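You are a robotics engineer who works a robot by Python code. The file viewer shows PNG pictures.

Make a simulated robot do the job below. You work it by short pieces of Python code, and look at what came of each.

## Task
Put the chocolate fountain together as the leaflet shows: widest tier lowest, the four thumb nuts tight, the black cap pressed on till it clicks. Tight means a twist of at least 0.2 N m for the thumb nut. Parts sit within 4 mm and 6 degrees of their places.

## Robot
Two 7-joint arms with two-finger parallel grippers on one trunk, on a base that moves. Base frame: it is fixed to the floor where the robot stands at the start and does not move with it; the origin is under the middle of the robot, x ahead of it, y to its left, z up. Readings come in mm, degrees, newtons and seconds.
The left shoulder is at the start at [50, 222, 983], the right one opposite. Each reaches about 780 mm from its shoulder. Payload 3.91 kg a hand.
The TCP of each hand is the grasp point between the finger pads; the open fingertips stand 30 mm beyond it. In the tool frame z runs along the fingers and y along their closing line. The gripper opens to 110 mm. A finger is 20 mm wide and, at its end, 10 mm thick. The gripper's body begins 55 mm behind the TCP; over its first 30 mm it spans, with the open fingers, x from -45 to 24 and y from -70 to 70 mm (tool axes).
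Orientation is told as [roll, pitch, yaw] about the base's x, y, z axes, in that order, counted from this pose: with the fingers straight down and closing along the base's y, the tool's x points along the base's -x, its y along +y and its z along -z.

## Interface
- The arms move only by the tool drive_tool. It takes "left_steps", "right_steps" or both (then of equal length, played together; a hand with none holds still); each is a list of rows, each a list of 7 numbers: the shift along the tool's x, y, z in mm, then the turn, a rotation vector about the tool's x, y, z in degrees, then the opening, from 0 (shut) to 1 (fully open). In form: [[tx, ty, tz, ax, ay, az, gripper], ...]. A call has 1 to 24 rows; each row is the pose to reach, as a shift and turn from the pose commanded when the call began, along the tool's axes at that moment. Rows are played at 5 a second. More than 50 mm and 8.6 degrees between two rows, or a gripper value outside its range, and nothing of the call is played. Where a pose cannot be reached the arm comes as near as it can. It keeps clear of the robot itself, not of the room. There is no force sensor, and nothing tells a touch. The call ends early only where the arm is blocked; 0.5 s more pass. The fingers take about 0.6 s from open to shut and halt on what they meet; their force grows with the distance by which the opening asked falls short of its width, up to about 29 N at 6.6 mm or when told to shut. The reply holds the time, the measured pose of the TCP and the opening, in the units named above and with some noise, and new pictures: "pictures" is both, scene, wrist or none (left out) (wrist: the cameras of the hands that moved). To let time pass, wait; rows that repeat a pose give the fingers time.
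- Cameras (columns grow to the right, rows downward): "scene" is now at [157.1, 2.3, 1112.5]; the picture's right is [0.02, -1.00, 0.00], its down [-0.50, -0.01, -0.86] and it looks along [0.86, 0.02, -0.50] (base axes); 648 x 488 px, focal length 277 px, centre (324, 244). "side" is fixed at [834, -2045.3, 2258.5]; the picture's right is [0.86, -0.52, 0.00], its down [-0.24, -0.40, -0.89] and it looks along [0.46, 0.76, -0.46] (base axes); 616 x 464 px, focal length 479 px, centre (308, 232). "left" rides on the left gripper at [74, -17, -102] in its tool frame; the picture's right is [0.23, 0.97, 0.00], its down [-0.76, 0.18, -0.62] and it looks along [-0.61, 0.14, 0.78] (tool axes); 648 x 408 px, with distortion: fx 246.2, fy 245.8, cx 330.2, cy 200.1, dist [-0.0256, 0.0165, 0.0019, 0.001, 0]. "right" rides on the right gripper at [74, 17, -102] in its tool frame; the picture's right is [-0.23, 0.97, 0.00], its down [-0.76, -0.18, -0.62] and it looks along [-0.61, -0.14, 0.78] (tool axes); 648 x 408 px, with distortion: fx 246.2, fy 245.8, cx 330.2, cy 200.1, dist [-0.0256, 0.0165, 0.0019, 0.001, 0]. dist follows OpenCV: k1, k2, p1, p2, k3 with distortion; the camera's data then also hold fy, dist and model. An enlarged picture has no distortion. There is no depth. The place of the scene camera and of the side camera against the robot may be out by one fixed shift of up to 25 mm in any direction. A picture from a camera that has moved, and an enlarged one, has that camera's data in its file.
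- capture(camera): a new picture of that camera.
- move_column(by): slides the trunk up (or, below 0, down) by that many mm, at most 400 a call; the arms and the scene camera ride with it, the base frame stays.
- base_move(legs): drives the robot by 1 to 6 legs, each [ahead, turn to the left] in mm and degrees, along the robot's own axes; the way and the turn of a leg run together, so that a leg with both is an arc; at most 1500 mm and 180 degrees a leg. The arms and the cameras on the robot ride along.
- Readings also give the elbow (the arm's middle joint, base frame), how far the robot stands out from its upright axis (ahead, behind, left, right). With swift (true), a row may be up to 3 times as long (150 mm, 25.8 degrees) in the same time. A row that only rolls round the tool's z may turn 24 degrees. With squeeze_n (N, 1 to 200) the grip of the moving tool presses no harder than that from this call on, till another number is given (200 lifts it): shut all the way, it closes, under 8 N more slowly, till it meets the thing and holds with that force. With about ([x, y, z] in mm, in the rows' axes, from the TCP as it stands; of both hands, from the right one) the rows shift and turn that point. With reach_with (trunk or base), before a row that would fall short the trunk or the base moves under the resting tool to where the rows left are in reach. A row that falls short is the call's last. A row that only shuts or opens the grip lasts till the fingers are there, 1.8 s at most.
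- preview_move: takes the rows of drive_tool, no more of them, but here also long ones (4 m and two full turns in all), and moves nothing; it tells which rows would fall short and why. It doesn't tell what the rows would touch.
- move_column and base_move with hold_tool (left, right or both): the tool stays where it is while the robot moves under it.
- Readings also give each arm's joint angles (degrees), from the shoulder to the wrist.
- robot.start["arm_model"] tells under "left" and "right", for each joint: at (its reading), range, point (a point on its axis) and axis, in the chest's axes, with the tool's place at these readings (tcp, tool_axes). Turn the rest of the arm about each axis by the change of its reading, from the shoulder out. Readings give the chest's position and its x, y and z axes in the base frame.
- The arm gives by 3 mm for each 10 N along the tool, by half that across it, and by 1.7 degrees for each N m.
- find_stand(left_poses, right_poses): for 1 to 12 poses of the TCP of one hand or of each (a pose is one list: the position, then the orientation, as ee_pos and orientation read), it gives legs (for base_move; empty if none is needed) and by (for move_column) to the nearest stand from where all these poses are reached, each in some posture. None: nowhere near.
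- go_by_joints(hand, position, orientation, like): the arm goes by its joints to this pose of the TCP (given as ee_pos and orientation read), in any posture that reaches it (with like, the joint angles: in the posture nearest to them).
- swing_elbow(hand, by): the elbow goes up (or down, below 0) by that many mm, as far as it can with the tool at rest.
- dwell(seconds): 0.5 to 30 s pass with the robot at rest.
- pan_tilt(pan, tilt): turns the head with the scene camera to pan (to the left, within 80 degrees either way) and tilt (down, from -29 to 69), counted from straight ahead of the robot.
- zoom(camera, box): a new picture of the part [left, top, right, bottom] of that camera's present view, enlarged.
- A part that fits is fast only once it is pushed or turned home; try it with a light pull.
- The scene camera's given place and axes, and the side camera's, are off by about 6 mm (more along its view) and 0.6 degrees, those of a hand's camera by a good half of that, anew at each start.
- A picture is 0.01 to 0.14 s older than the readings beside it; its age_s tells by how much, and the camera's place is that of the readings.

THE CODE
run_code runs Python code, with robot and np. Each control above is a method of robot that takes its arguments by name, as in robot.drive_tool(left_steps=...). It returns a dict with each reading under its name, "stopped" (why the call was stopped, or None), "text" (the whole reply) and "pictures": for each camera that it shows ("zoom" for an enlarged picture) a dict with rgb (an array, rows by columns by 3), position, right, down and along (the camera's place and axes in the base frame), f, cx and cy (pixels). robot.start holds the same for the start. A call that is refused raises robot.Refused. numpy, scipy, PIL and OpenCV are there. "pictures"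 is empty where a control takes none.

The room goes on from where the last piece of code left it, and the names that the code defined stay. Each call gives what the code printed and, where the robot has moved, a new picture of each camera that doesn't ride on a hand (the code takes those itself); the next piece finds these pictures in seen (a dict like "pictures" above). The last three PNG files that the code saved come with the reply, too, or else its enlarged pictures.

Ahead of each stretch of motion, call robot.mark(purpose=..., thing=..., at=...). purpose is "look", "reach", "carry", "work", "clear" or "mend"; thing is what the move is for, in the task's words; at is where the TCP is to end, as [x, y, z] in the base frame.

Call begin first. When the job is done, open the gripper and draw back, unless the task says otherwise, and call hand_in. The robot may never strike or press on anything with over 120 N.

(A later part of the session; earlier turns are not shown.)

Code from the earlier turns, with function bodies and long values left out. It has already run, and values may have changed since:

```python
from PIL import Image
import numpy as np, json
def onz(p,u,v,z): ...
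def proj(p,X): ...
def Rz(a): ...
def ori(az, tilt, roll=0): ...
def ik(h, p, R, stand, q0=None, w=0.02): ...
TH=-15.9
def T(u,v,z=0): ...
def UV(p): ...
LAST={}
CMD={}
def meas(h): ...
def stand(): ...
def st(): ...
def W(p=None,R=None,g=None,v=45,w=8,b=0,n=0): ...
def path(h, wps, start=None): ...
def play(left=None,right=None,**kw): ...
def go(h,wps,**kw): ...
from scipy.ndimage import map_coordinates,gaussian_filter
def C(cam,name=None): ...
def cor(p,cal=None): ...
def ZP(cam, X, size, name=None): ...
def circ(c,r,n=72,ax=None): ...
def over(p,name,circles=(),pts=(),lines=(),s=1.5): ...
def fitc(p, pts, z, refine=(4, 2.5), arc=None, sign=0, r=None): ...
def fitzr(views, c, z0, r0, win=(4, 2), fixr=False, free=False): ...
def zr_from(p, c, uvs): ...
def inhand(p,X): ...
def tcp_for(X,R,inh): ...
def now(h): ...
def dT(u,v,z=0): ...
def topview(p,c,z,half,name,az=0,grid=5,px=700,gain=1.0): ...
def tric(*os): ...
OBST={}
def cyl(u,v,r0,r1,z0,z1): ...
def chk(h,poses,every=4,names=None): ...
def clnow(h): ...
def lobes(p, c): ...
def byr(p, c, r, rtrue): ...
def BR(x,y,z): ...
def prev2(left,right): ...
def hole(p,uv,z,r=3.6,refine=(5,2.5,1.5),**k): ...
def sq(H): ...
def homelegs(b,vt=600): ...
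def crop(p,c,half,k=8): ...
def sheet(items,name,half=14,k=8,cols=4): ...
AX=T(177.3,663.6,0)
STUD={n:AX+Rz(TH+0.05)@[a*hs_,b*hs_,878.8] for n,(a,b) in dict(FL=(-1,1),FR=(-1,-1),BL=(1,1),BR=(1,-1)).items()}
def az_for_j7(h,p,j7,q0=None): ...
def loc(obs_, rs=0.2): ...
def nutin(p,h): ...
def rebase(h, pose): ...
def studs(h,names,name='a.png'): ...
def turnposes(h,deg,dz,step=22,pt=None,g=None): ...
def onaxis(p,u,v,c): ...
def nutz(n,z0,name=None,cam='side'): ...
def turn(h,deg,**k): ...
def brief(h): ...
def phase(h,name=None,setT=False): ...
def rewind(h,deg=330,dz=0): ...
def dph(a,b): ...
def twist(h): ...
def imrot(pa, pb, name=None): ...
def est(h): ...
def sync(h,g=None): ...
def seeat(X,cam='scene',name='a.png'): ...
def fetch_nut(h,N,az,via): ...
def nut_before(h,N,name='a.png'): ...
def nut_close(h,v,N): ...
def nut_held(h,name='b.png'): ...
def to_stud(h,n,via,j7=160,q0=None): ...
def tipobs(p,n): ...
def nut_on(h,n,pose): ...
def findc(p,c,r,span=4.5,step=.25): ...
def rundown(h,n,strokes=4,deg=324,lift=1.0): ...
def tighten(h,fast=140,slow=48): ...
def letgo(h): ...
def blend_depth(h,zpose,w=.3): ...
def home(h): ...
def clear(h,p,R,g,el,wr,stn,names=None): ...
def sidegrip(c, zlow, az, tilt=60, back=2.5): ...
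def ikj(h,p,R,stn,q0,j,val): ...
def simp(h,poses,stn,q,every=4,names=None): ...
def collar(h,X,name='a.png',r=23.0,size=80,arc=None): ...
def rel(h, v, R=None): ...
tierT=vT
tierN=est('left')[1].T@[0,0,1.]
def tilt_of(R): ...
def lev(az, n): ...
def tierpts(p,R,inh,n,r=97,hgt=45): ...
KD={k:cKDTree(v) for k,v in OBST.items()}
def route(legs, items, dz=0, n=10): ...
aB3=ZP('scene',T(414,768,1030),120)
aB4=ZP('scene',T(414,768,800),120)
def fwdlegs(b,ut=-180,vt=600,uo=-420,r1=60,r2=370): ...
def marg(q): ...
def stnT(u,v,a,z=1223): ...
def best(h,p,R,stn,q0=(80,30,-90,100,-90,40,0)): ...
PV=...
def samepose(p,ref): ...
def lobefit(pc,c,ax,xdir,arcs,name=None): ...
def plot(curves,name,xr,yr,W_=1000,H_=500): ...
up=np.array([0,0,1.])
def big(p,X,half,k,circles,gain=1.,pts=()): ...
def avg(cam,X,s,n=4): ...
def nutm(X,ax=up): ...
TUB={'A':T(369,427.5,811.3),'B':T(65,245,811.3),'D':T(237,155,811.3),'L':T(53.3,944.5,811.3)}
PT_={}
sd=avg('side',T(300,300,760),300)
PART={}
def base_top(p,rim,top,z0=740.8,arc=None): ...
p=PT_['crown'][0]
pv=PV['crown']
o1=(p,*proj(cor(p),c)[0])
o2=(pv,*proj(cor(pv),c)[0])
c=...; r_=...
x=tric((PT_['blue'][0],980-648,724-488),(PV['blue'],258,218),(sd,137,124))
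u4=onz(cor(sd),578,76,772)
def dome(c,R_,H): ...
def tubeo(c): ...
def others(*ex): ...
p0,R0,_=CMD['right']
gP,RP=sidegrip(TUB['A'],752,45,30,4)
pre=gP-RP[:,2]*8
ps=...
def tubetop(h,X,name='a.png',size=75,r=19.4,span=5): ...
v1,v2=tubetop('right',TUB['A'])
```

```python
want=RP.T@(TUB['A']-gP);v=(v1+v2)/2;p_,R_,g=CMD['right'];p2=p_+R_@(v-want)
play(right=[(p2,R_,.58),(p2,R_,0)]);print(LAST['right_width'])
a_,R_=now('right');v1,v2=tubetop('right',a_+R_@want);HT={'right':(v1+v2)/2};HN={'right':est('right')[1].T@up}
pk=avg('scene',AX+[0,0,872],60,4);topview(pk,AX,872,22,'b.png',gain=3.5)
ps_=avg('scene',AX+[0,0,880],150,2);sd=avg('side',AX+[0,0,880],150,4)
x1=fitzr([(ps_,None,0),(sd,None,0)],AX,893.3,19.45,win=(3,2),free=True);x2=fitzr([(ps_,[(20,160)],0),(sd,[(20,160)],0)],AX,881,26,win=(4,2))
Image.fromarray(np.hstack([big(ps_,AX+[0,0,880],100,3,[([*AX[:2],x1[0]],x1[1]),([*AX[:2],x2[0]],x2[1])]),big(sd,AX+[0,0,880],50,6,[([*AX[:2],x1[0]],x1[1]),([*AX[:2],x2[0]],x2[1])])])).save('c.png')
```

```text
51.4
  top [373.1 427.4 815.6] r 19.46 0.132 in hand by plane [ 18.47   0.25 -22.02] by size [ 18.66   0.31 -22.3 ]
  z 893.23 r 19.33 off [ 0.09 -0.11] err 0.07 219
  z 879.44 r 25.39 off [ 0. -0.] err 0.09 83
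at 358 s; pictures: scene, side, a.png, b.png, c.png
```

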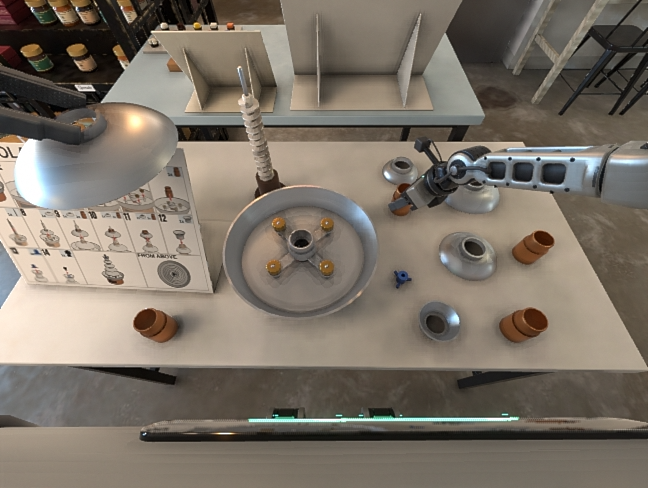

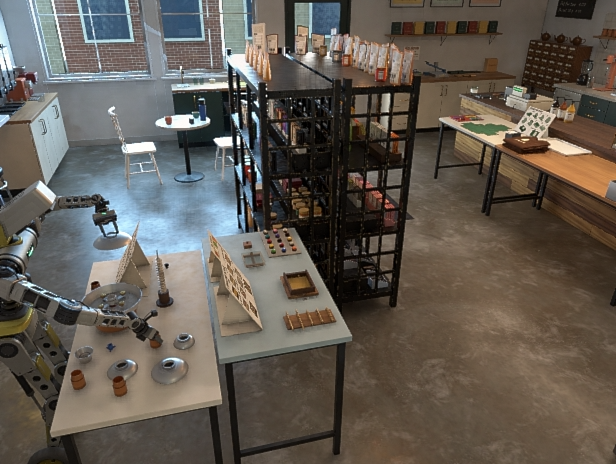

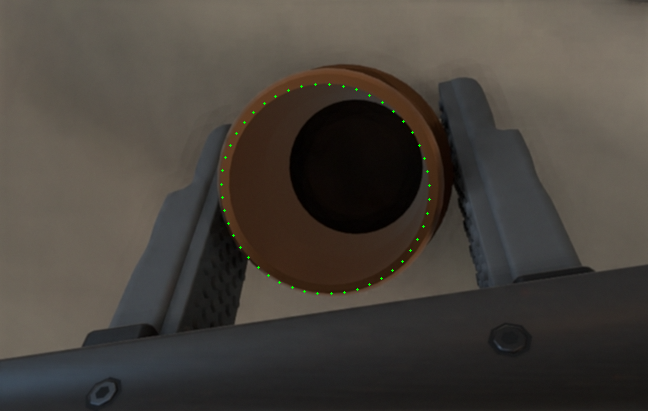

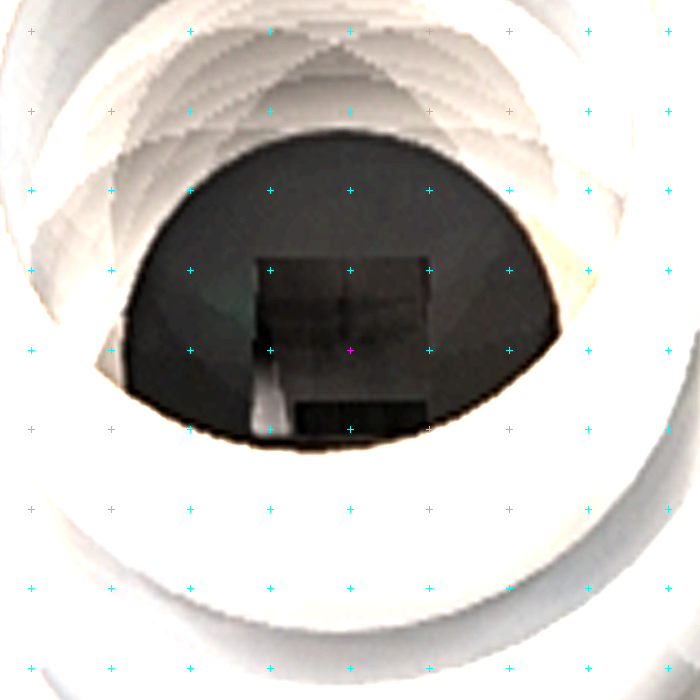

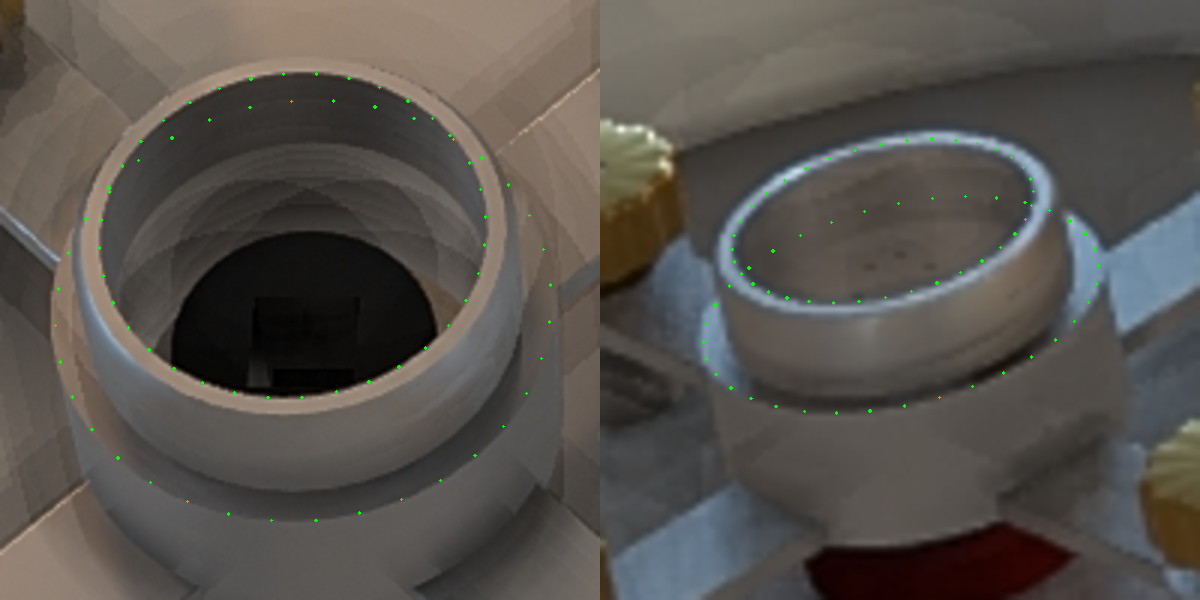

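```python
def ringfit(p,X,rads,ax=None,span=4,dz=4):
    # best centre (3D) of concentric circles of known radii, by edge strength
    pc=cor(p);im=gaussian_filter(p['rgb'].astype(float),(1,1,0));e=circ([0,0,0],1,72,ax);o=pc['position'];X=np.array(X,float);d=(X-o)/np.linalg.norm(X-o);e1=np.cross(d,pc['right']);e1/=np.linalg.norm(e1);e2=np.cross(d,e1)
    px=((X-o)@pc['along'])/pc['f']
    def score(Cs,dd):
        s=0
        for r in rads:
            def samp(rr):
                uv=proj(pc,(Cs[:,None]+rr*e).reshape(-1,3));return np.stack([map_coordinates(im[...,k],[uv[:,1]-.5,uv[:,0]-.5],order=1,mode='nearest') for k in range(3)],1).reshape(len(Cs),72,3)
            s=s+np.sqrt(np.minimum(np.linalg.norm(samp(r+dd)-samp(r-dd),axis=2),15)).mean(1)
        return s
    c=X
    for sp,sz,n,m,dd in((span,dz,17,7,max(2.5*px,span/12)),(span/5,dz/2,9,9,1.8*px),(span/20,dz/6,7,9,1.2*px)):
        G=np.linspace(-sp,sp,n);Cs=np.array([c+a*e1+b*e2+k*d for a in G for b in G for k in np.linspace(-sz,sz,m)]);c=Cs[np.argmax(score(Cs,dd))]
    return c
def tubetop(h,X,name='a.png',size=75,ax=None,span=4,dz=5,rads=(19.4,21.15)):
    p=ZP(h,X,size);c=ringfit(p,X,rads,ax,span,dz);over(p,name,circles=[(c,r,up if ax is None else ax) for r in rads],s=1);v=inhand(p,c);print('  top',UV(c),'in hand',v.round(2));return v
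brief('right');a_,R_=now('right');v=tubetop('right',a_+R_@want-[0,0,2]);print(want)
```

```text
right q [68.3, 31.9, -108.3, 61.8, -82.5, 25.8, -18.8] dev [-0.2 -0.9  4.6] [-1.3 -0.2  4.9] twist [-0.04 -0.32  0.24] [-0.2 -0.4  0.2] chest [618.2, 171.7, 1219.4] t 358.0
  top [373.7 427.8 811.7] in hand [ 17.03   0.4  -18.34]
[ 1.61858984e+01  2.29044120e-14 -2.33553064e+01]
at 358 s; pictures: a.png
```

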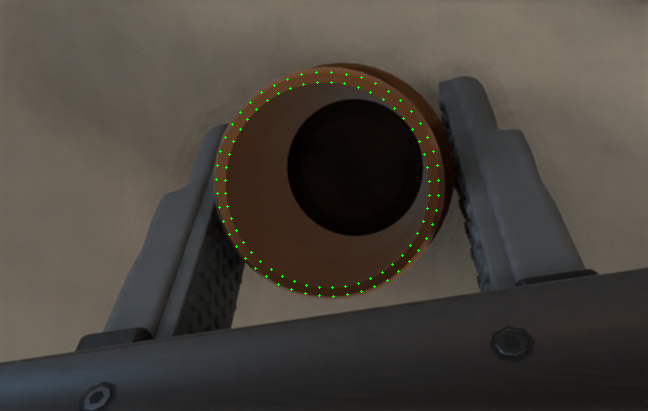

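```python
HT['right']=v;HN['right']=est('right')[1].T@up;p0,R0,_=CMD['right'];Rq=lev(TH+58,HN['right']);print(HN['right'],tilt_of(Rq))
e=tcp_for([*AX[:2],893.3+8+71],Rq,HT['right'])
ps=path('right',[W(p0+[0,0,25],v=14,b=.5),W(p0+[0,0,185]+dT(-25,25),lev(TH+48,HN['right']),v=42,b=2),W(e+[0,0,42],Rq,v=42,b=1.5),W(e,v=16)])
chk('right',ps,every=0,names=others('spider','tubeA'));print(min((round(KD['bowl'].query(tubeo(p+R@HT['right']))[0].min()),i) for i,(p,R,g) in enumerate(ps)))
robot.mark(purpose='carry',thing='copper tube',at=(e-[0,0,22]).round().tolist());play(right=ps);OBST.pop('tubeA');brief('right')
a_,R_=now('right');v=tubetop('right',a_+R_@HT['right'],ax=R_@HN['right'],span=2,dz=2);C('right','b.png');ZP('scene',AX+[0,0,915],130,'c.png')
```

```text
[ 0.50419819  0.00465959 -0.8635754 ] 30.279569421894898
  14 [  87.   18. -109.  113. -125.   52.   52.] 0.0 el [ 142.  304. 1199.] (112, 'bowl', 'block')
 worst (65, 't4', 'f1', 0)
every row is in reach
(50, 7)
  right q [89.2, 17.7, -111.5, 113.3, -126.1, 49.8, 54.0] dev [-0.5 -1.9 -0.2] [-0.7 -2.7 -0.7] twist [ 0.05 -0.28 -0.08] [-0.2 -0.3 -0.1] chest [618.0, 170.7, 1222.5] t 361.4
  top [177.2 661.6 972.2] in hand [ 17.08   0.34 -18.42]
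at 361 s; pictures: scene, side, a.png, b.png, c.png
```

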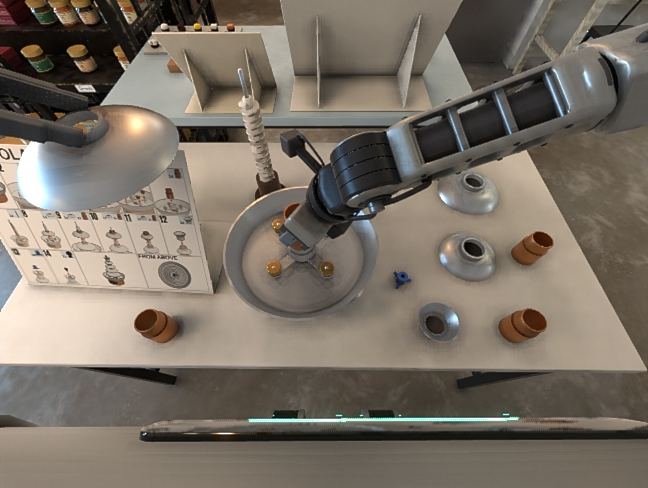

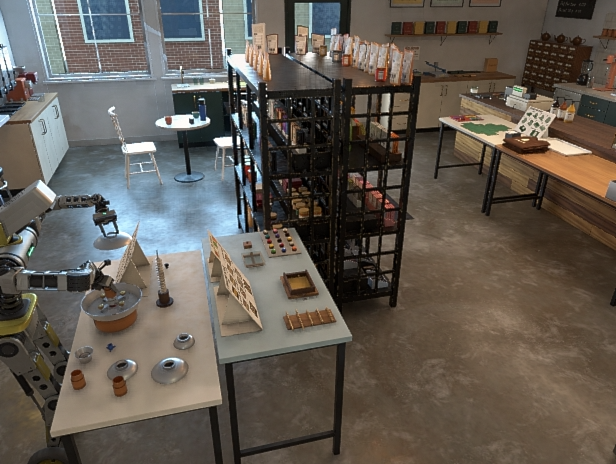

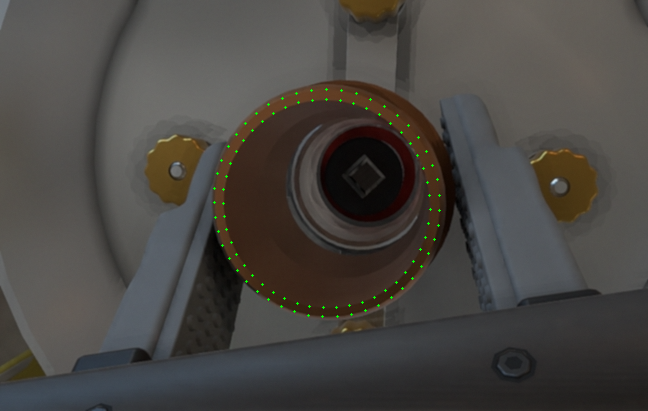

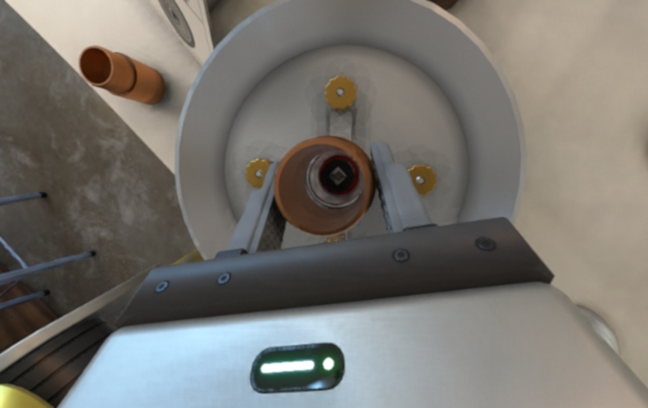

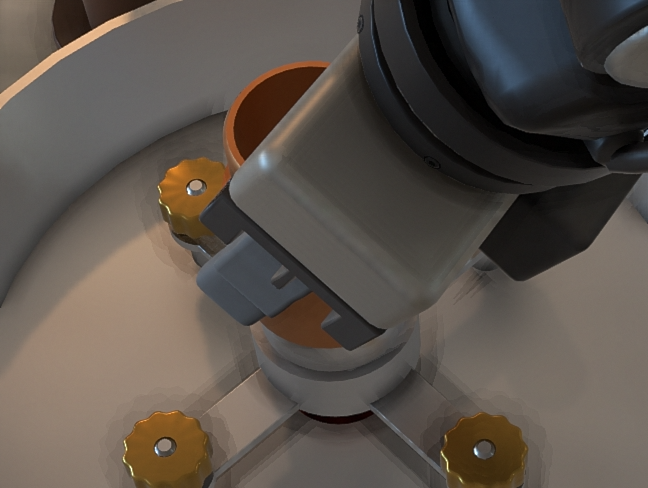

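```python
def tipfit(p,n):
    c=ringfit(p,STUD[n],(2.07,),span=5,dz=0.01);return (p,*proj(cor(p),c)[0],STUD[n])
ob_=[tipfit(ZP('right',STUD[n],20),n) for n in('FL','BR','BL')];sheet([o[:3] for o in ob_],'a.png',half=40,k=4,cols=3)
pose,fx_=loc(ob_);a_,R_=pose;Xt=a_+R_@HT['right'];ax=R_@HN['right'];print('top',UV(Xt),'axis',(Rz(TH).T@ax).round(4),'bottom',UV(Xt-ax*71))
pk=fx_(avg('right',AX+[0,0,900],60,3));over(pk,'b.png',circles=[(Xt-ax*57,19.4,ax),([*AX[:2],893.3],19.4),([*AX[:2],872],13.5)],s=1.6);topview(pk,AX,872,16,'c.png',gain=3)
```

```text
loc shift [ 0.47  1.18 -0.71] rot [-0.12 -0.02  0.02] res [ 0.02 -0.11  0.1   0.02 -0.12  0.09]
top [177.7 662.8 971.4] axis [-5.4e-03 -3.0e-04  1.0e+00] bottom [178.  662.8 900.4]
at 361 s; pictures: a.png, b.png, c.png
```

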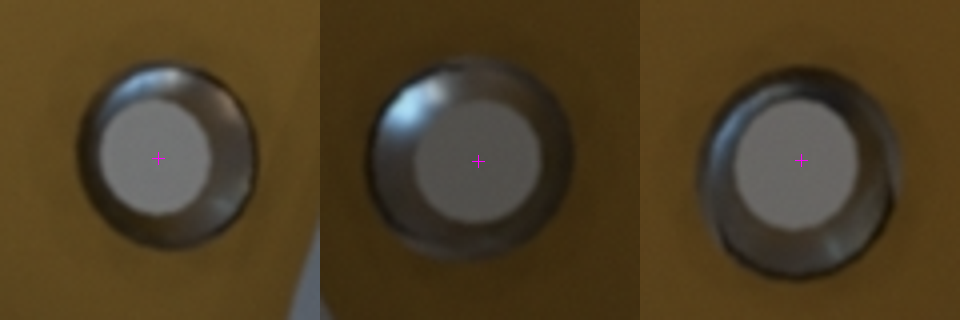

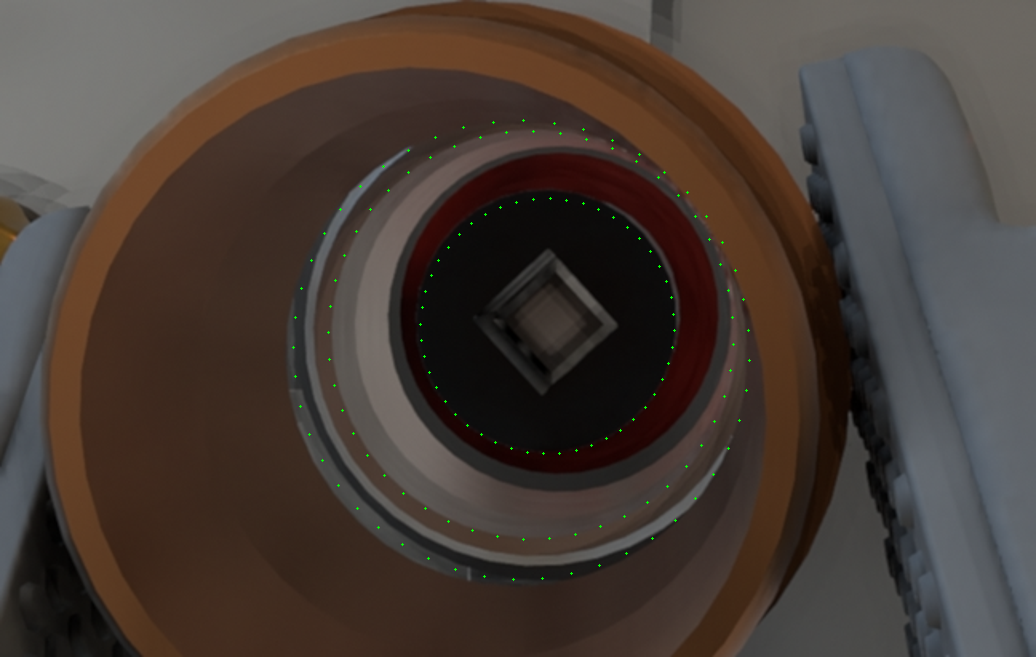

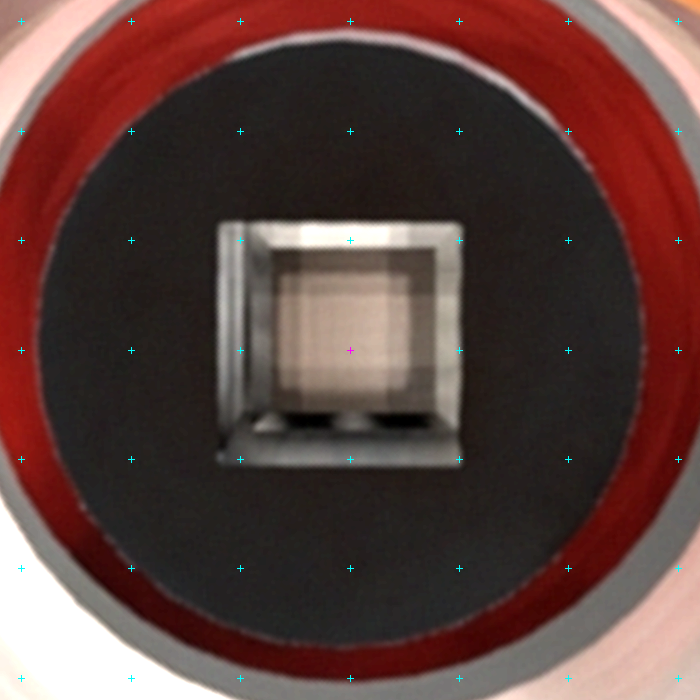

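```python
HOLE=AX+dT(.25,.45);rebase('right',pose);Rq=lev(TH+58,HN['right']);e=tcp_for([*AX[:2],879.3+71],Rq,HT['right'])
robot.mark(purpose='carry',thing='copper tube',at=e.round().tolist())
go('right',[W(e+[0,0,17],Rq,v=5,b=.5),W(e+[0,0,10],v=4,b=.5),W(e-[0,0,2],v=5)]);brief('right')
ob_=[tipfit(ZP('right',STUD[n],20),n) for n in('FL','BR','BL')];sheet([o[:3] for o in ob_],'b.png',half=40,k=4,cols=3);pose,fx_=loc(ob_);a_,R_=pose
v=tubetop('right',now('right')[0]+R_@HT['right'],ax=R_@HN['right'],span=2,dz=2);print('top',UV(a_+R_@v));ZP('side',AX+[0,0,900],100,'c.png')
```

```text
right q [86.2, 17.0, -112.4, 111.4, -128.9, 49.0, 54.3] dev [-0.4  0.3  4.1] [-0.7 -1.1  3.6] twist [-0.05 -0.1  -0.06] [-0.  -0.2 -0.1] chest [617.6, 170.2, 1222.7] t 362.7
  loc shift [ 0.41  0.5  -0.68] rot [-0.13  0.01  0.01] res [ 0.   -0.1   0.09  0.   -0.1   0.09]
  top [176.7 663.8 952.5] in hand [ 17.06   0.33 -18.42]
top [177.1 664.4 951.8]
at 363 s; pictures: scene, side, b.png, a.png, c.png
```

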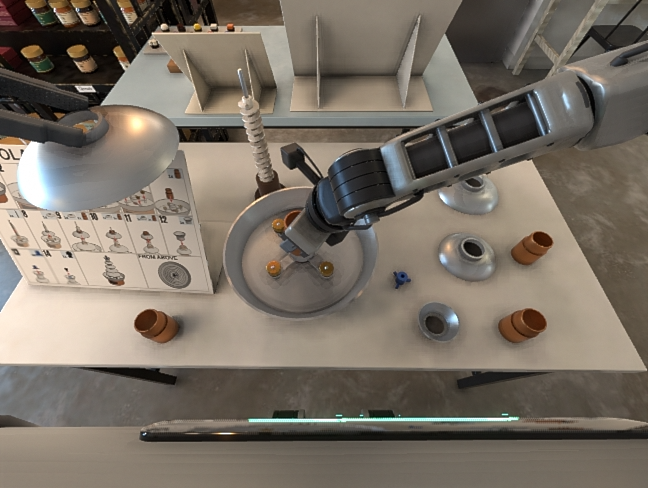

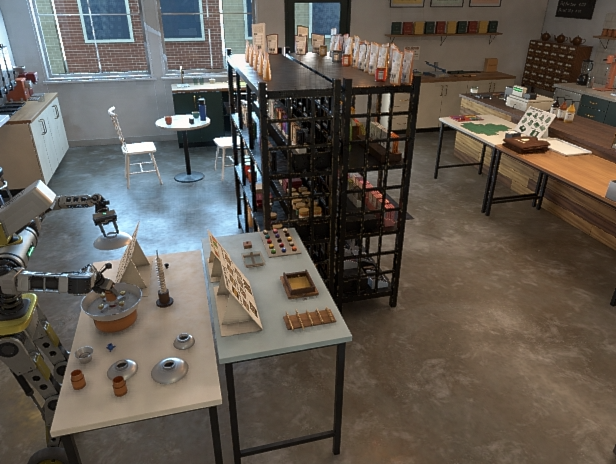

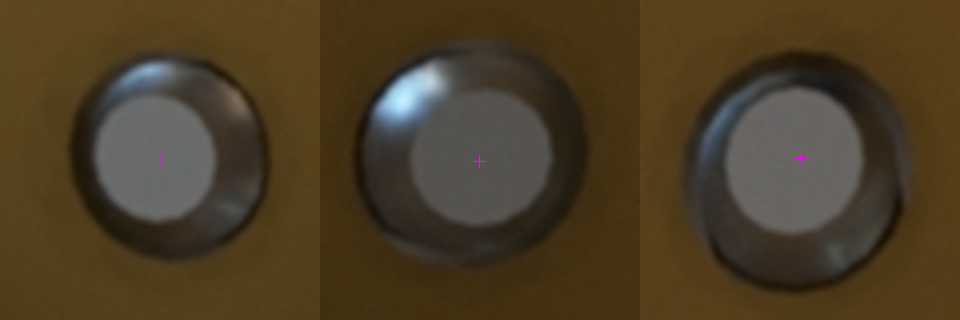

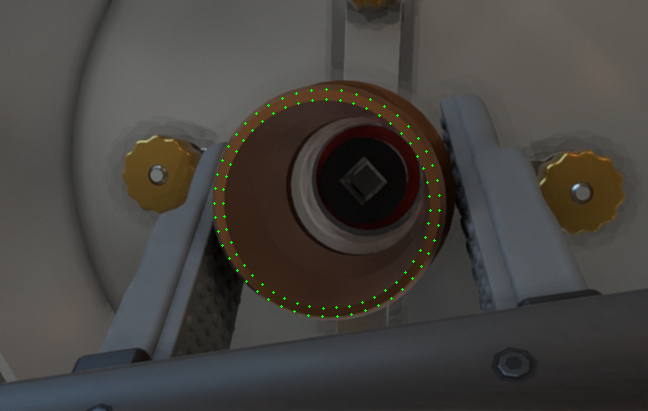

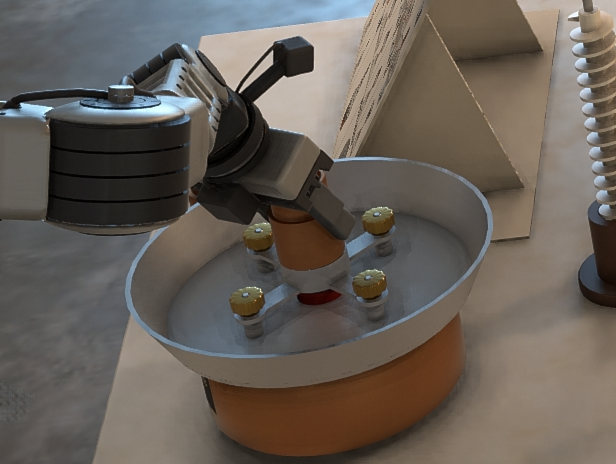

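```python
a1=avg('scene',T(414,768,1030),110,3);a2=avg('scene',T(414,768,880),200,3);a3=avg('side',T(414,768,920),330,6)
Image.fromarray(np.hstack([a1['rgb'],a2['rgb']])).save('a.png');Image.fromarray(a3['rgb']).resize((1232,928),Image.BICUBIC).save('b.png')
Image.fromarray(np.hstack([aB3['rgb'],aB4['rgb']])).save('c.png')
```

```text
at 363 s; pictures: a.png, b.png, c.png
```

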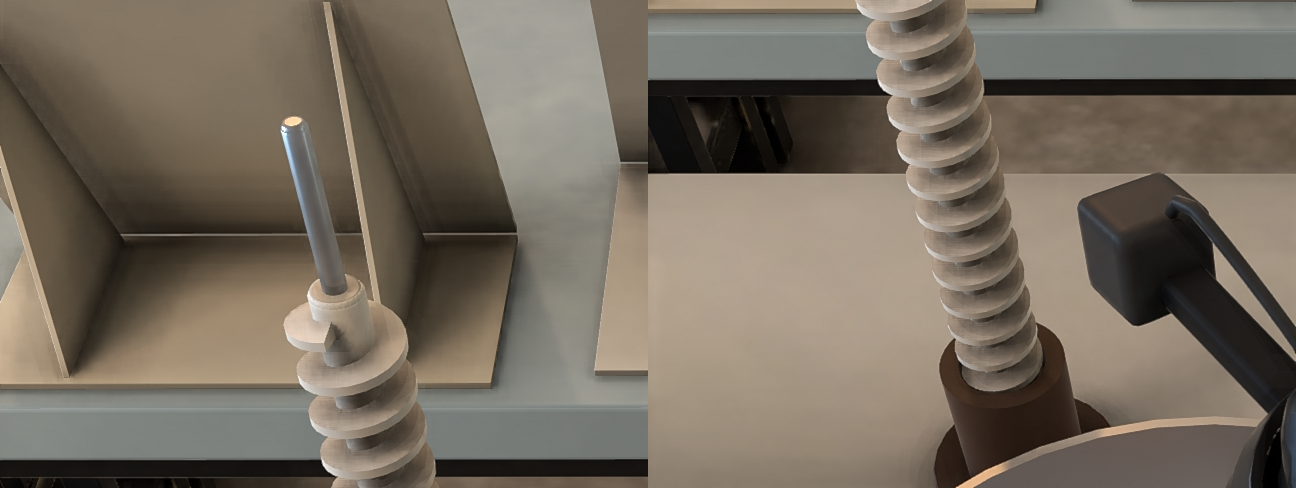

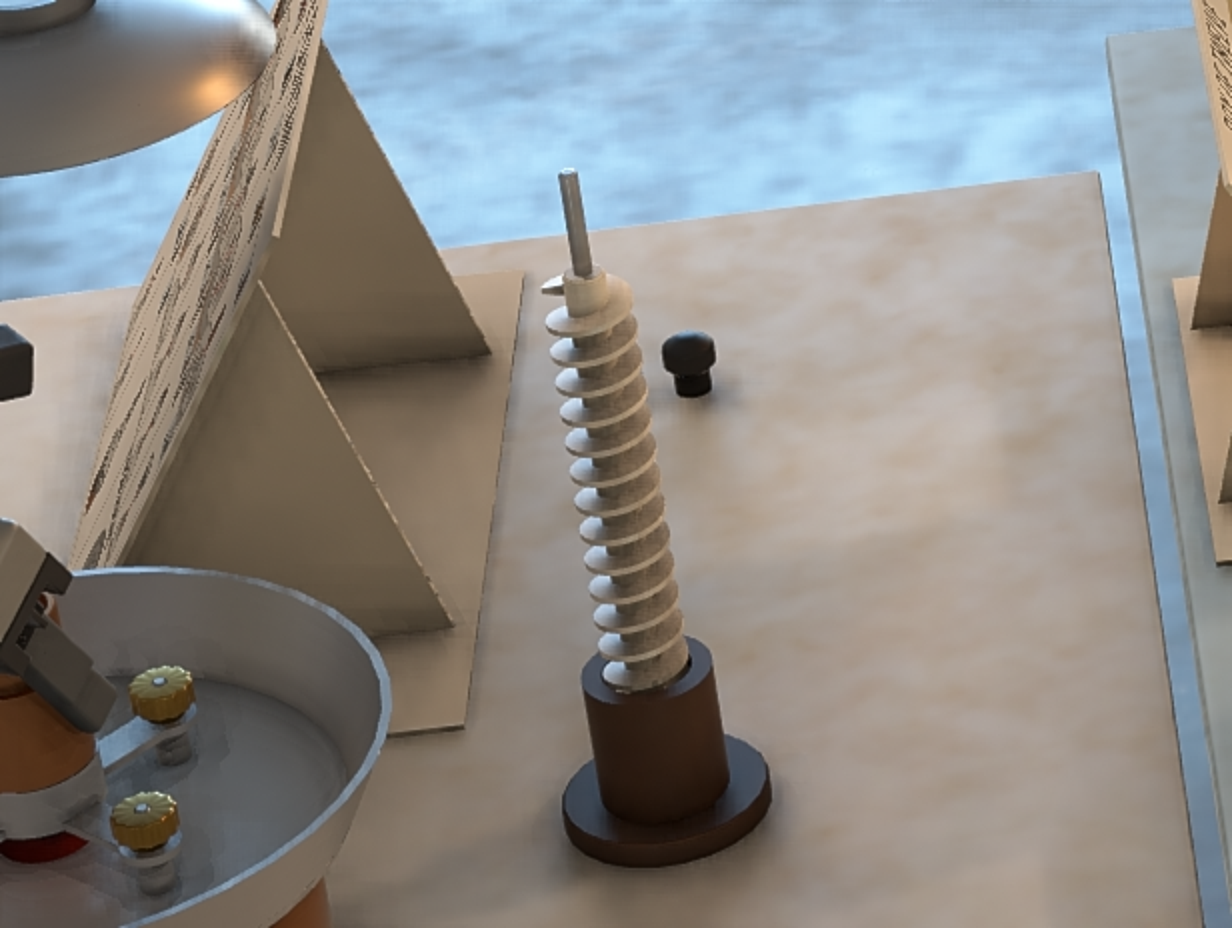

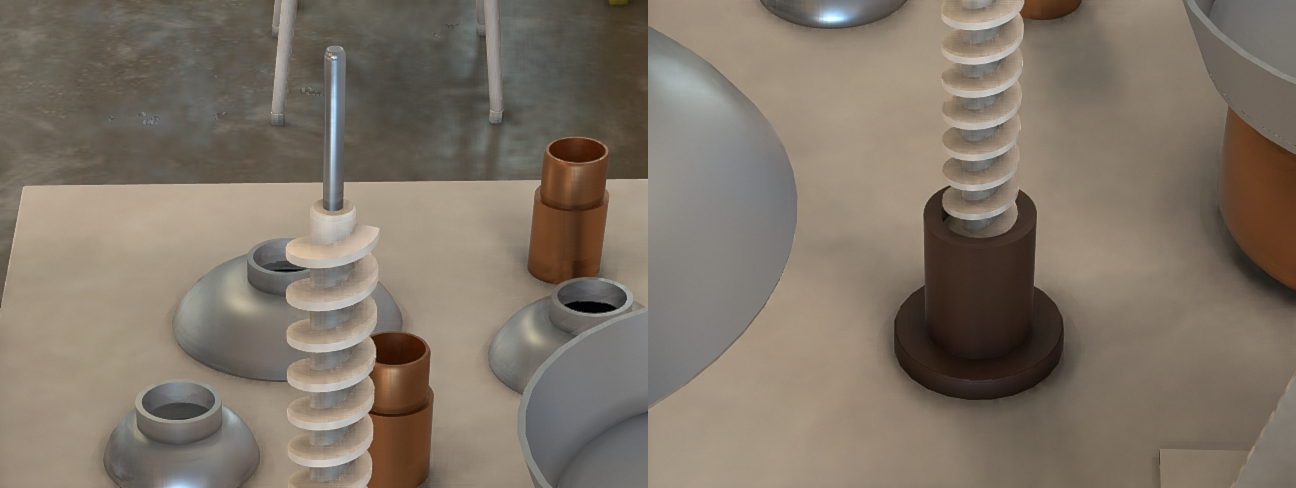

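```python
pinT=tric((a1,292.5,121.5),(a3,568.5/2,171.5/2));tric((a1,292.5,121.5),(a3,568.5/2,171.5/2),(aB3,335,49))
coreT=tric((a1,333.5,289.5),(a3,584/2,272/2));tric((a1,333.5,289.5),(a3,584/2,272/2),(aB3,333,207))
stT=tric((a2,1002-648,365),(a3,648/2,669/2));print('scale',np.linalg.norm(pinT-cor(a1)['position'])/a1['f'])
axA=(pinT-coreT)/np.linalg.norm(pinT-coreT);print(Rz(TH).T@axA,Rz(TH).T@((pinT-stT)/np.linalg.norm(pinT-stT)))
axA=(pinT-stT)/np.linalg.norm(pinT-stT)
cs=[(pinT,2.6,axA),(pinT-axA*1.5,3.75,axA),(coreT,3.75,axA),(coreT,8,axA),(coreT-axA*25,17,axA)]
over(a1,'a.png',circles=cs,s=2);over(a2,'b.png',circles=[(stT,26),(stT,18),(stT+axA*100,17,axA)],s=1.5)
print([onaxis(a3,u/2,v/2,coreT) for u,v in((590,334),(594,364),(630,600),(634,630),(638,659))])
```

```text
tri [ 413.8  768.1 1065.3] [0.1, 0.1]
  tri [ 412.1  767.5 1066. ] [0.1, 1.7, 1.7]
  tri [ 413.5  768.4 1016.1] [0.0, 0.0]
  tri [ 411.9  767.7 1017. ] [0.2, 1.6, 1.6]
  tri [413.2 768.1 813.2] [0.4, 0.4]
scale 0.34915286013862157
[ 0.00613657 -0.0067051   0.99995869] [ 2.50628576e-03 -1.10958519e-04  9.99996853e-01]
[(np.float64(985.84), 1.65), (np.float64(970.94), 2.0), (np.float64(850.38), 2.94), (np.float64(834.72), 3.3), (np.float64(819.48), 3.59)]
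at 363 s; pictures: a.png, b.png
```

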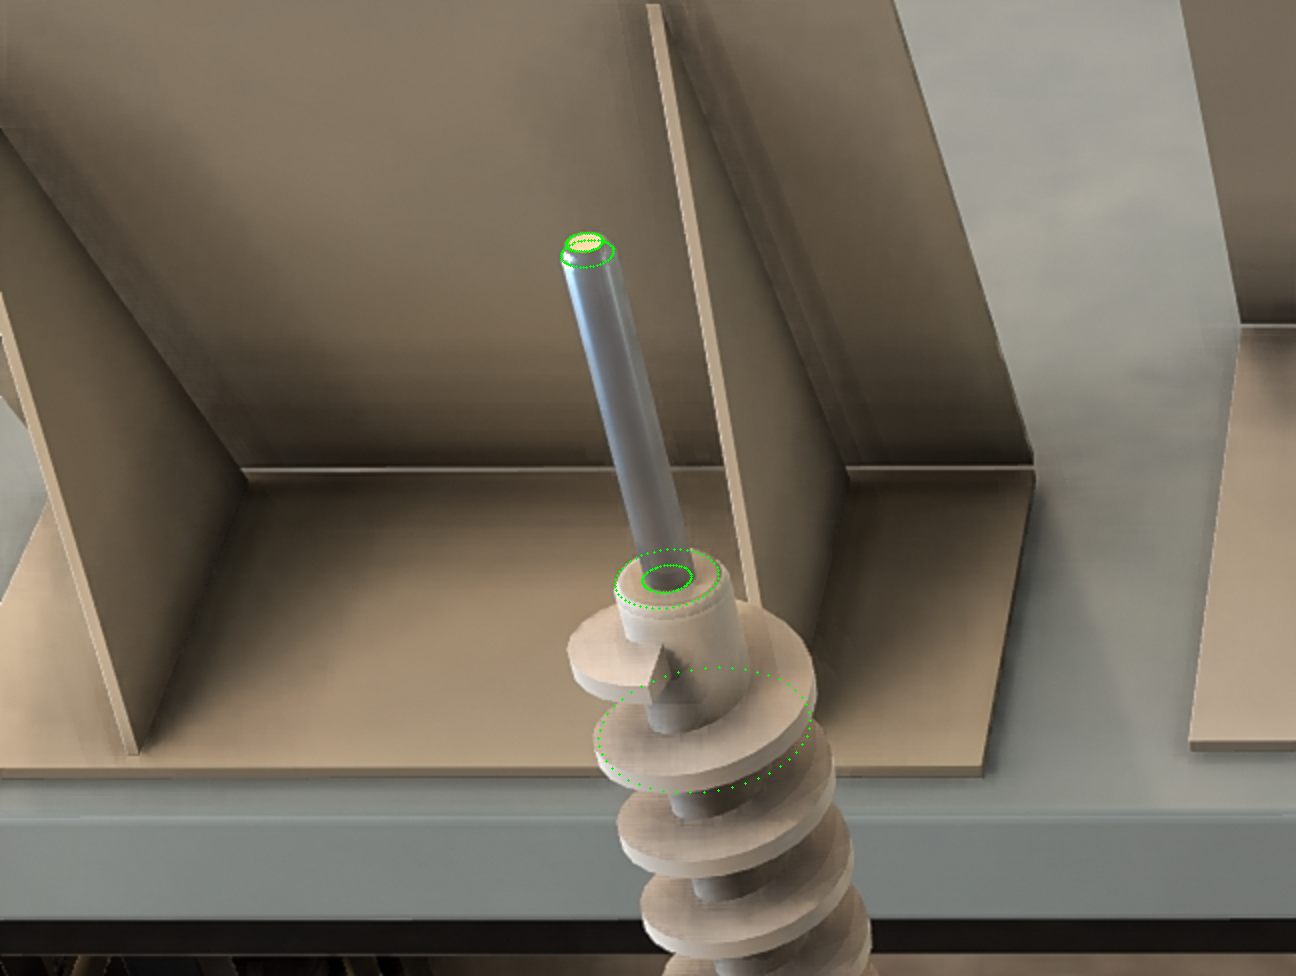

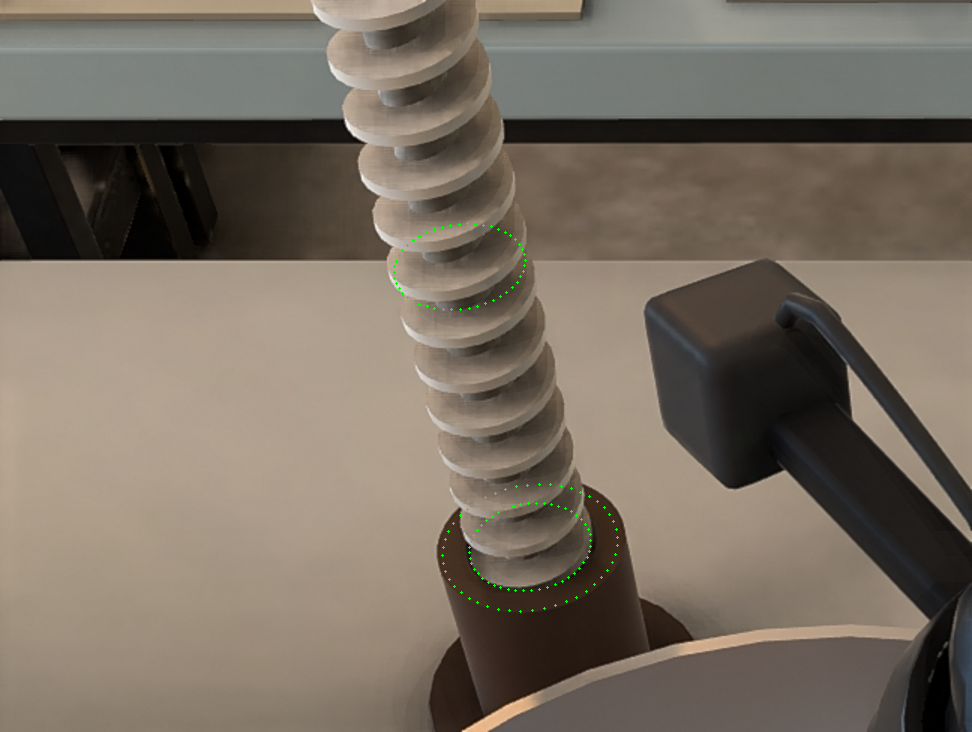

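```python
OBST['held']=tierpts(*meas('left'),tierT,tierN);OBST['stack']=tubeo(np.r_[AX[:2],951.5]);OBST['auger']=np.vstack([cyl(413.4,768.2,18,18,813,1010),cyl(413.6,768.2,4,4,1010,1065),cyl(413.3,768.1,28,28,752,813)])
p0,R0,_=CMD['right']
for azp,tl_ in((35,65),(50,65),(58,65),(50,55),(45,75)):
    gP,RP=sidegrip(pinT,1027,azp,tl_,5);pre=gP-RP[:,2]*6
    ps=[(p0,R0,.66)]+path('right',[W(p0-R0[:,2]*40+[0,0,45],v=28,b=1.5),W(gP-RP[:,2]*70,RP,.35,v=40,b=1),W(pre,v=24)],start=(p0,R0,.66))
    print('==',azp,tl_,len(ps));q,o=simp('right',ps,stand(),LAST['right_joint angles'],every=4,names=others('spider','stack','auger'))
    gL=gP+[0,0,90];q,e,el,wr=ik('right',gL,RP,stand(),q,w=.01);print(' lifted',q,e)
    for az in(45,60,75,90,105,120,135):
        out=[];qq=q
        for z in(1240,1140):
            gQ,RQ=sidegrip(AX,z,az,tl_,5);qq,e,el,wr=ik('right',gQ,RQ,stand(),qq,w=.01);out.append((qq.astype(int).tolist(),e))
            if z==1240: q=qq
        print('   az',az,out,UV(el).round())
```

```text
== 35 65 12
  0 [  86.   17. -113.  111. -129.   49.   54.] 0.0 el [ 144.  310. 1193.] (72, 'bowl', 'f2')
  4 [  94.   21. -105.  116. -124.   52.   57.] 0.0 el [ 138.  288. 1239.] (121, 'held', 'f2')
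  8 [  85.   12.  -97.   94. -156.   49.   75.] 0.0 el [ 148.  335. 1195.] (77, 'held', 'body')
  11 [  82.    1.  -97.   71. -156.   39.   73.] 0.0 el [ 147.  392. 1180.] (71, 'held', 'body')
 worst (71, 'held', 'body', 10)
 lifted [  92.    1.  -94.   72. -142.   42.   64.] 0.0
   az 45 [([110, 29, -80, 132, -124, 66, 74], 0.0), ([96, 29, -90, 138, -148, 67, 81], 0.0)] [ 124.  253. 1250.]
   az 60 [([106, 37, -78, 129, -113, 49, 52], 0.0), ([89, 37, -84, 135, -137, 47, 57], 0.0)] [ 105.  212. 1220.]
   az 75 [([97, 39, -72, 122, -90, 43, 18], 0.0), ([83, 41, -79, 127, -109, 36, 21], 0.0)] [  93.  197. 1199.]
   az 90 [([87, 35, -62, 112, -70, 51, -12], 0.0), ([75, 38, -69, 117, -78, 43, -19], 0.0)] [  95.  207. 1166.]
   az 105 [([82, 28, -57, 100, -57, 64, -33], 0.0), ([70, 32, -62, 105, -63, 58, -41], 0.0)] [ 106.  236. 1144.]
   az 120 [([82, 20, -55, 86, -49, 79, -48], 0.0), ([71, 24, -59, 91, -54, 75, -56], 0.0)] [ 123.  274. 1140.]
   az 135 [([84, 11, -55, 71, -44, 95, -59], 0.0), ([73, 15, -59, 76, -50, 91, -68], 0.0)] [ 137.  320. 1149.]
== 50 65 13
  0 [  86.   17. -113.  111. -129.   49.   54.] 0.0 el [ 144.  310. 1193.] (72, 'bowl', 'f2')
  4 [  95.   23. -105.  115. -121.   49.   51.] 0.0 el [ 136.  281. 1240.] (125, 'held', 'f2')
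  8 [  86.   19.  -97.   92. -140.   30.   53.] 0.0 el [ 142.  301. 1201.] (113, 'held', 'f2')
  12 [  85.    5. -100.   68. -135.   19.   49.] 0.0 el [ 149.  372. 1191.] (94, 'held', 'body')
 worst (72, 'bowl', 'f2', 0)
 lifted [  95.    5.  -99.   69. -117.   23.   39.] 0.0
   az 45 [([115, 30, -84, 132, -124, 62, 77], 0.0), ([100, 29, -94, 138, -148, 65, 85], 0.0)] [ 122.  253. 1269.]
   az 60 [([111, 37, -84, 129, -112, 44, 54], 0.0), ([93, 38, -89, 135, -138, 45, 61], 0.0)] [ 104.  212. 1237.]
   az 75 [([102, 40, -77, 122, -88, 39, 18], 0.0), ([88, 41, -83, 127, -109, 32, 23], 0.0)] [  93.  195. 1215.]
   az 90 [([90, 36, -66, 112, -67, 48, -14], 0.0), ([79, 39, -73, 117, -75, 40, -20], 0.0)] [  96.  204. 1180.]
   az 105 [([85, 30, -60, 100, -54, 62, -34], 0.0), ([73, 33, -65, 105, -60, 56, -43], 0.0)] [ 108.  231. 1155.]
   az 120 [([84, 22, -58, 86, -47, 78, -49], 0.0), ([73, 25, -62, 91, -52, 73, -57], 0.0)] [ 123.  270. 1149.]
   az 135 [([86, 12, -57, 71, -42, 94, -61], 0.0), ([75, 15, -62, 76, -48, 90, -69], 0.0)] [ 138.  316. 1156.]
== 58 65 13
  0 [  86.   17. -113.  111. -129.   49.   54.] 0.0 el [ 144.  310. 1193.] (72, 'bowl', 'f2')
  4 [  95.   23. -106.  115. -119.   48.   48.] 0.0 el [ 135.  278. 1241.] (125, 'bowl', 'f1')
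  8 [  90.   20. -102.   88. -120.   20.   34.] 0.0 el [ 141.  295. 1219.] (118, 'held', 'f2')
  12 [  87.    5. -105.   63.  -92.   10.    7.] 0.0 el [ 151.  372. 1203.] (105, 'held', 'body')
 worst (72, 'bowl', 'f2', 0)
 lifted [ 95.   5. -99.  64. -86.  19.   4.] 0.0
   az 45 [([110, 29, -79, 132, -124, 66, 74], 0.0), ([95, 29, -90, 138, -148, 67, 81], 0.0)] [ 124.  253. 1249.]
   az 60 [([105, 37, -78, 129, -113, 49, 52], 0.0), ([89, 37, -84, 135, -137, 48, 57], 0.0)] [ 105.  212. 1219.]
   az 75 [([97, 39, -72, 122, -90, 43, 18], 0.0), ([83, 41, -79, 127, -109, 36, 21], 0.0)] [  93.  197. 1199.]
   az 90 [([87, 35, -62, 112, -70, 51, -12], 0.0), ([75, 38, -69, 117, -78, 43, -19], 0.0)] [  95.  207. 1166.]
   az 105 [([82, 28, -57, 100, -57, 64, -33], 0.0), ([70, 32, -62, 105, -63, 58, -41], 0.0)] [ 106.  236. 1144.]
   az 120 [([82, 20, -55, 86, -49, 79, -48], 0.0), ([71, 24, -59, 91, -54, 75, -56], 0.0)] [ 123.  274. 1140.]
   az 135 [([84, 11, -55, 71, -44, 95, -59], 0.0), ([73, 15, -59, 76, -50, 91, -68], 0.0)] [ 137.  320. 1149.]
== 50 55 13
  0 [  86.   17. -113.  111. -129.   49.   54.] 0.0 el [ 144.  310. 1193.] (72, 'bowl', 'f2')
  4 [  96.   22. -106.  114. -117.   50.   50.] 0.0 el [ 138.  287. 1248.] (125, 'held', 'f2')
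  8 [  95.   15. -101.   88. -116.   35.   41.] 0.0 el [ 146.  321. 1243.] (107, 'held', 'f2')
  12 [  89.    1. -101.   62. -107.   27.   26.] 0.0 el [ 150.  394. 1213.] (94, 'held', 'body')
 worst (72, 'bowl', 'f2', 0)
 lifted [ 96.   0. -95.  61. -98.  36.  19.] 0.0
   az 45 [([118, 27, -82, 125, -107, 64, 67], 0.0), ([105, 26, -91, 133, -129, 64, 77], 0.0)] [ 120.  263. 1295.]
   az 60 [([111, 33, -79, 122, -97, 55, 44], 0.0), ([98, 34, -86, 130, -120, 51, 52], 0.0)] [ 112.  230. 1260.]
   az 75 [([103, 34, -73, 116, -82, 53, 16], 0.0), ([92, 37, -81, 123, -99, 45, 19], 0.0)] [ 107.  216. 1233.]
   az 90 [([95, 31, -66, 107, -68, 59, -9], 0.0), ([84, 35, -73, 114, -78, 50, -12], 0.0)] [ 110.  223. 1203.]
   az 105 [([91, 26, -62, 97, -58, 70, -29], 0.0), ([80, 30, -67, 104, -65, 62, -35], 0.0)] [ 120.  245. 1183.]
   az 120 [([90, 19, -60, 85, -51, 83, -45], 0.0), ([79, 23, -65, 91, -57, 76, -52], 0.0)] [ 132.  279. 1176.]
   az 135 [([91, 11, -59, 71, -47, 96, -59], 0.0), ([80, 15, -64, 78, -53, 90, -65], 0.0)] [ 143.  319. 1179.]
== 45 75 13
  0 [  86.   17. -113.  111. -129.   49.   54.] 0.0 el [ 144.  310. 1193.] (72, 'bowl', 'f2')
  4 [  93.   23. -105.  117. -126.   50.   55.] 0.0 el [ 136.  278. 1233.] (125, 'bowl', 'f1')
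  8 [  71.   21.  -87.   98. -163.   37.   61.] 0.0 el [ 125.  291. 1133.] (103, 'held', 'body')
  12 [  56.    3.  -63.   72. -161.   28.   31.] 0.0 el [ 105.  381. 1062.] (87, 'held', 'body')
 worst (72, 'bowl', 'f2', 0)
 lifted [  65.    2.  -62.   75. -152.   37.   29.] 0.0
   az 45 [([70, 17, -52, 138, -148, 87, 52], 0.0), ([67, 28, -72, 141, -163, 72, 63], 6.8)] [ 107.  253. 1120.]
   az 60 [([65, 24, -45, 134, -130, 69, 35], 0.0), ([48, 30, -53, 137, -145, 57, 31], 0.0)] [  61.  243. 1052.]
   az 75 [([61, 26, -39, 126, -108, 61, 12], 0.0), ([45, 31, -45, 129, -115, 50, 2], 0.0)] [  52.  235. 1048.]
   az 90 [([59, 21, -34, 115, -88, 66, -12], 0.0), ([43, 25, -37, 118, -91, 60, -25], 0.0)] [  55.  262. 1034.]
   az 105 [([60, 15, -31, 102, -74, 76, -29], 0.0), ([46, 18, -34, 105, -77, 74, -41], 0.0)] [  72.  294. 1036.]
   az 120 [([64, 9, -31, 88, -64, 89, -42], 0.0), ([52, 12, -34, 90, -68, 88, -53], 0.0)] [  94.  327. 1053.]
   az 135 [([70, 2, -32, 71, -58, 103, -52], 0.0), ([58, 5, -36, 74, -63, 102, -63], 0.0)] [ 115.  364. 1079.]
at 363 s; pictures: none, as the robot has not moved
```

```python
gP,RP=sidegrip(pinT,1027,43,60,5);pre=gP-RP[:,2]*7
ps=[(p0,R0,.66)]+path('right',[W(p0-R0[:,2]*40+[0,0,45],v=28,b=1.5),W(gP-RP[:,2]*70,RP,.34,v=40,b=1),W(pre,v=24)],start=(p0,R0,.66))
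chk('right',ps,every=0,names=others('spider','stack','auger'));chk('right',ps,every=0,names=['auger']);chk('right',ps[3:],every=0,names=['stack'])
robot.mark(purpose='reach',thing='auger',at=gP.round().tolist());play(right=ps);brief('right');OBST.pop('spider')
p=ZP('right',pinT-[0,0,20],60);c=ringfit(p,pinT,(2.6,),span=6,dz=.01);over(p,'a.png',circles=[(c,2.6),(c+coreT-pinT,9)],s=1);v=inhand(p,c);want=RP.T@(pinT-gP);print(UV(c),v.round(2),want.round(2))
ps_=avg('scene',AX+[0,0,915],150,2);sd=avg('side',AX+[0,0,915],150,4);x1=fitzr([(ps_,None,0),(sd,None,0)],AX,951.5,19.4,win=(3,2),free=True);c=np.r_[AX[:2]+x1[2:],x1[0]]
cs=[(c,x1[1]),(c-[0,0,26],25.9),(c-[0,0,71],25.9)];Image.fromarray(np.hstack([big(ps_,AX+[0,0,915],150,2,cs),big(sd,AX+[0,0,915],75,4,cs)])).save('c.png')
```

```text
12 [  86.    2.  -99.   68. -135.   30.   54.] 0.0 el [ 150.  387. 1200.] (84, 'held', 'body')
 worst (72, 'bowl', 'f2', 0)
every row is in reach
  12 [  86.    2.  -99.   68. -135.   30.   54.] 0.0 el [ 150.  387. 1200.] (14, 'auger', 'f2')
 worst (14, 'auger', 'f2', 12)
every row is in reach
  9 [  86.    2.  -99.   68. -135.   30.   54.] 0.0 el [ 150.  387. 1200.] (154, 'stack', 'block')
 worst (19, 'stack', 'f2', 0)
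every row is in reach
  right q [87.2, 2.2, -99.9, 68.4, -134.2, 30.0, 53.9] dev [-0.8  2.4  0.8] [-0.8  2.8  2.3] twist [0.12 0.24 0.36] [0.  0.1 0.4] chest [619.3, 171.7, 1219.6] t 365.9
[ 413.7  767.3 1064.8] [19.11  3.11 13.16] [20.67 -0.    6.52]
  z 951.13 r 19.32 off [-0.32  0.82] err 0.11 243
at 366 s; pictures: scene, side, a.png, c.png
```

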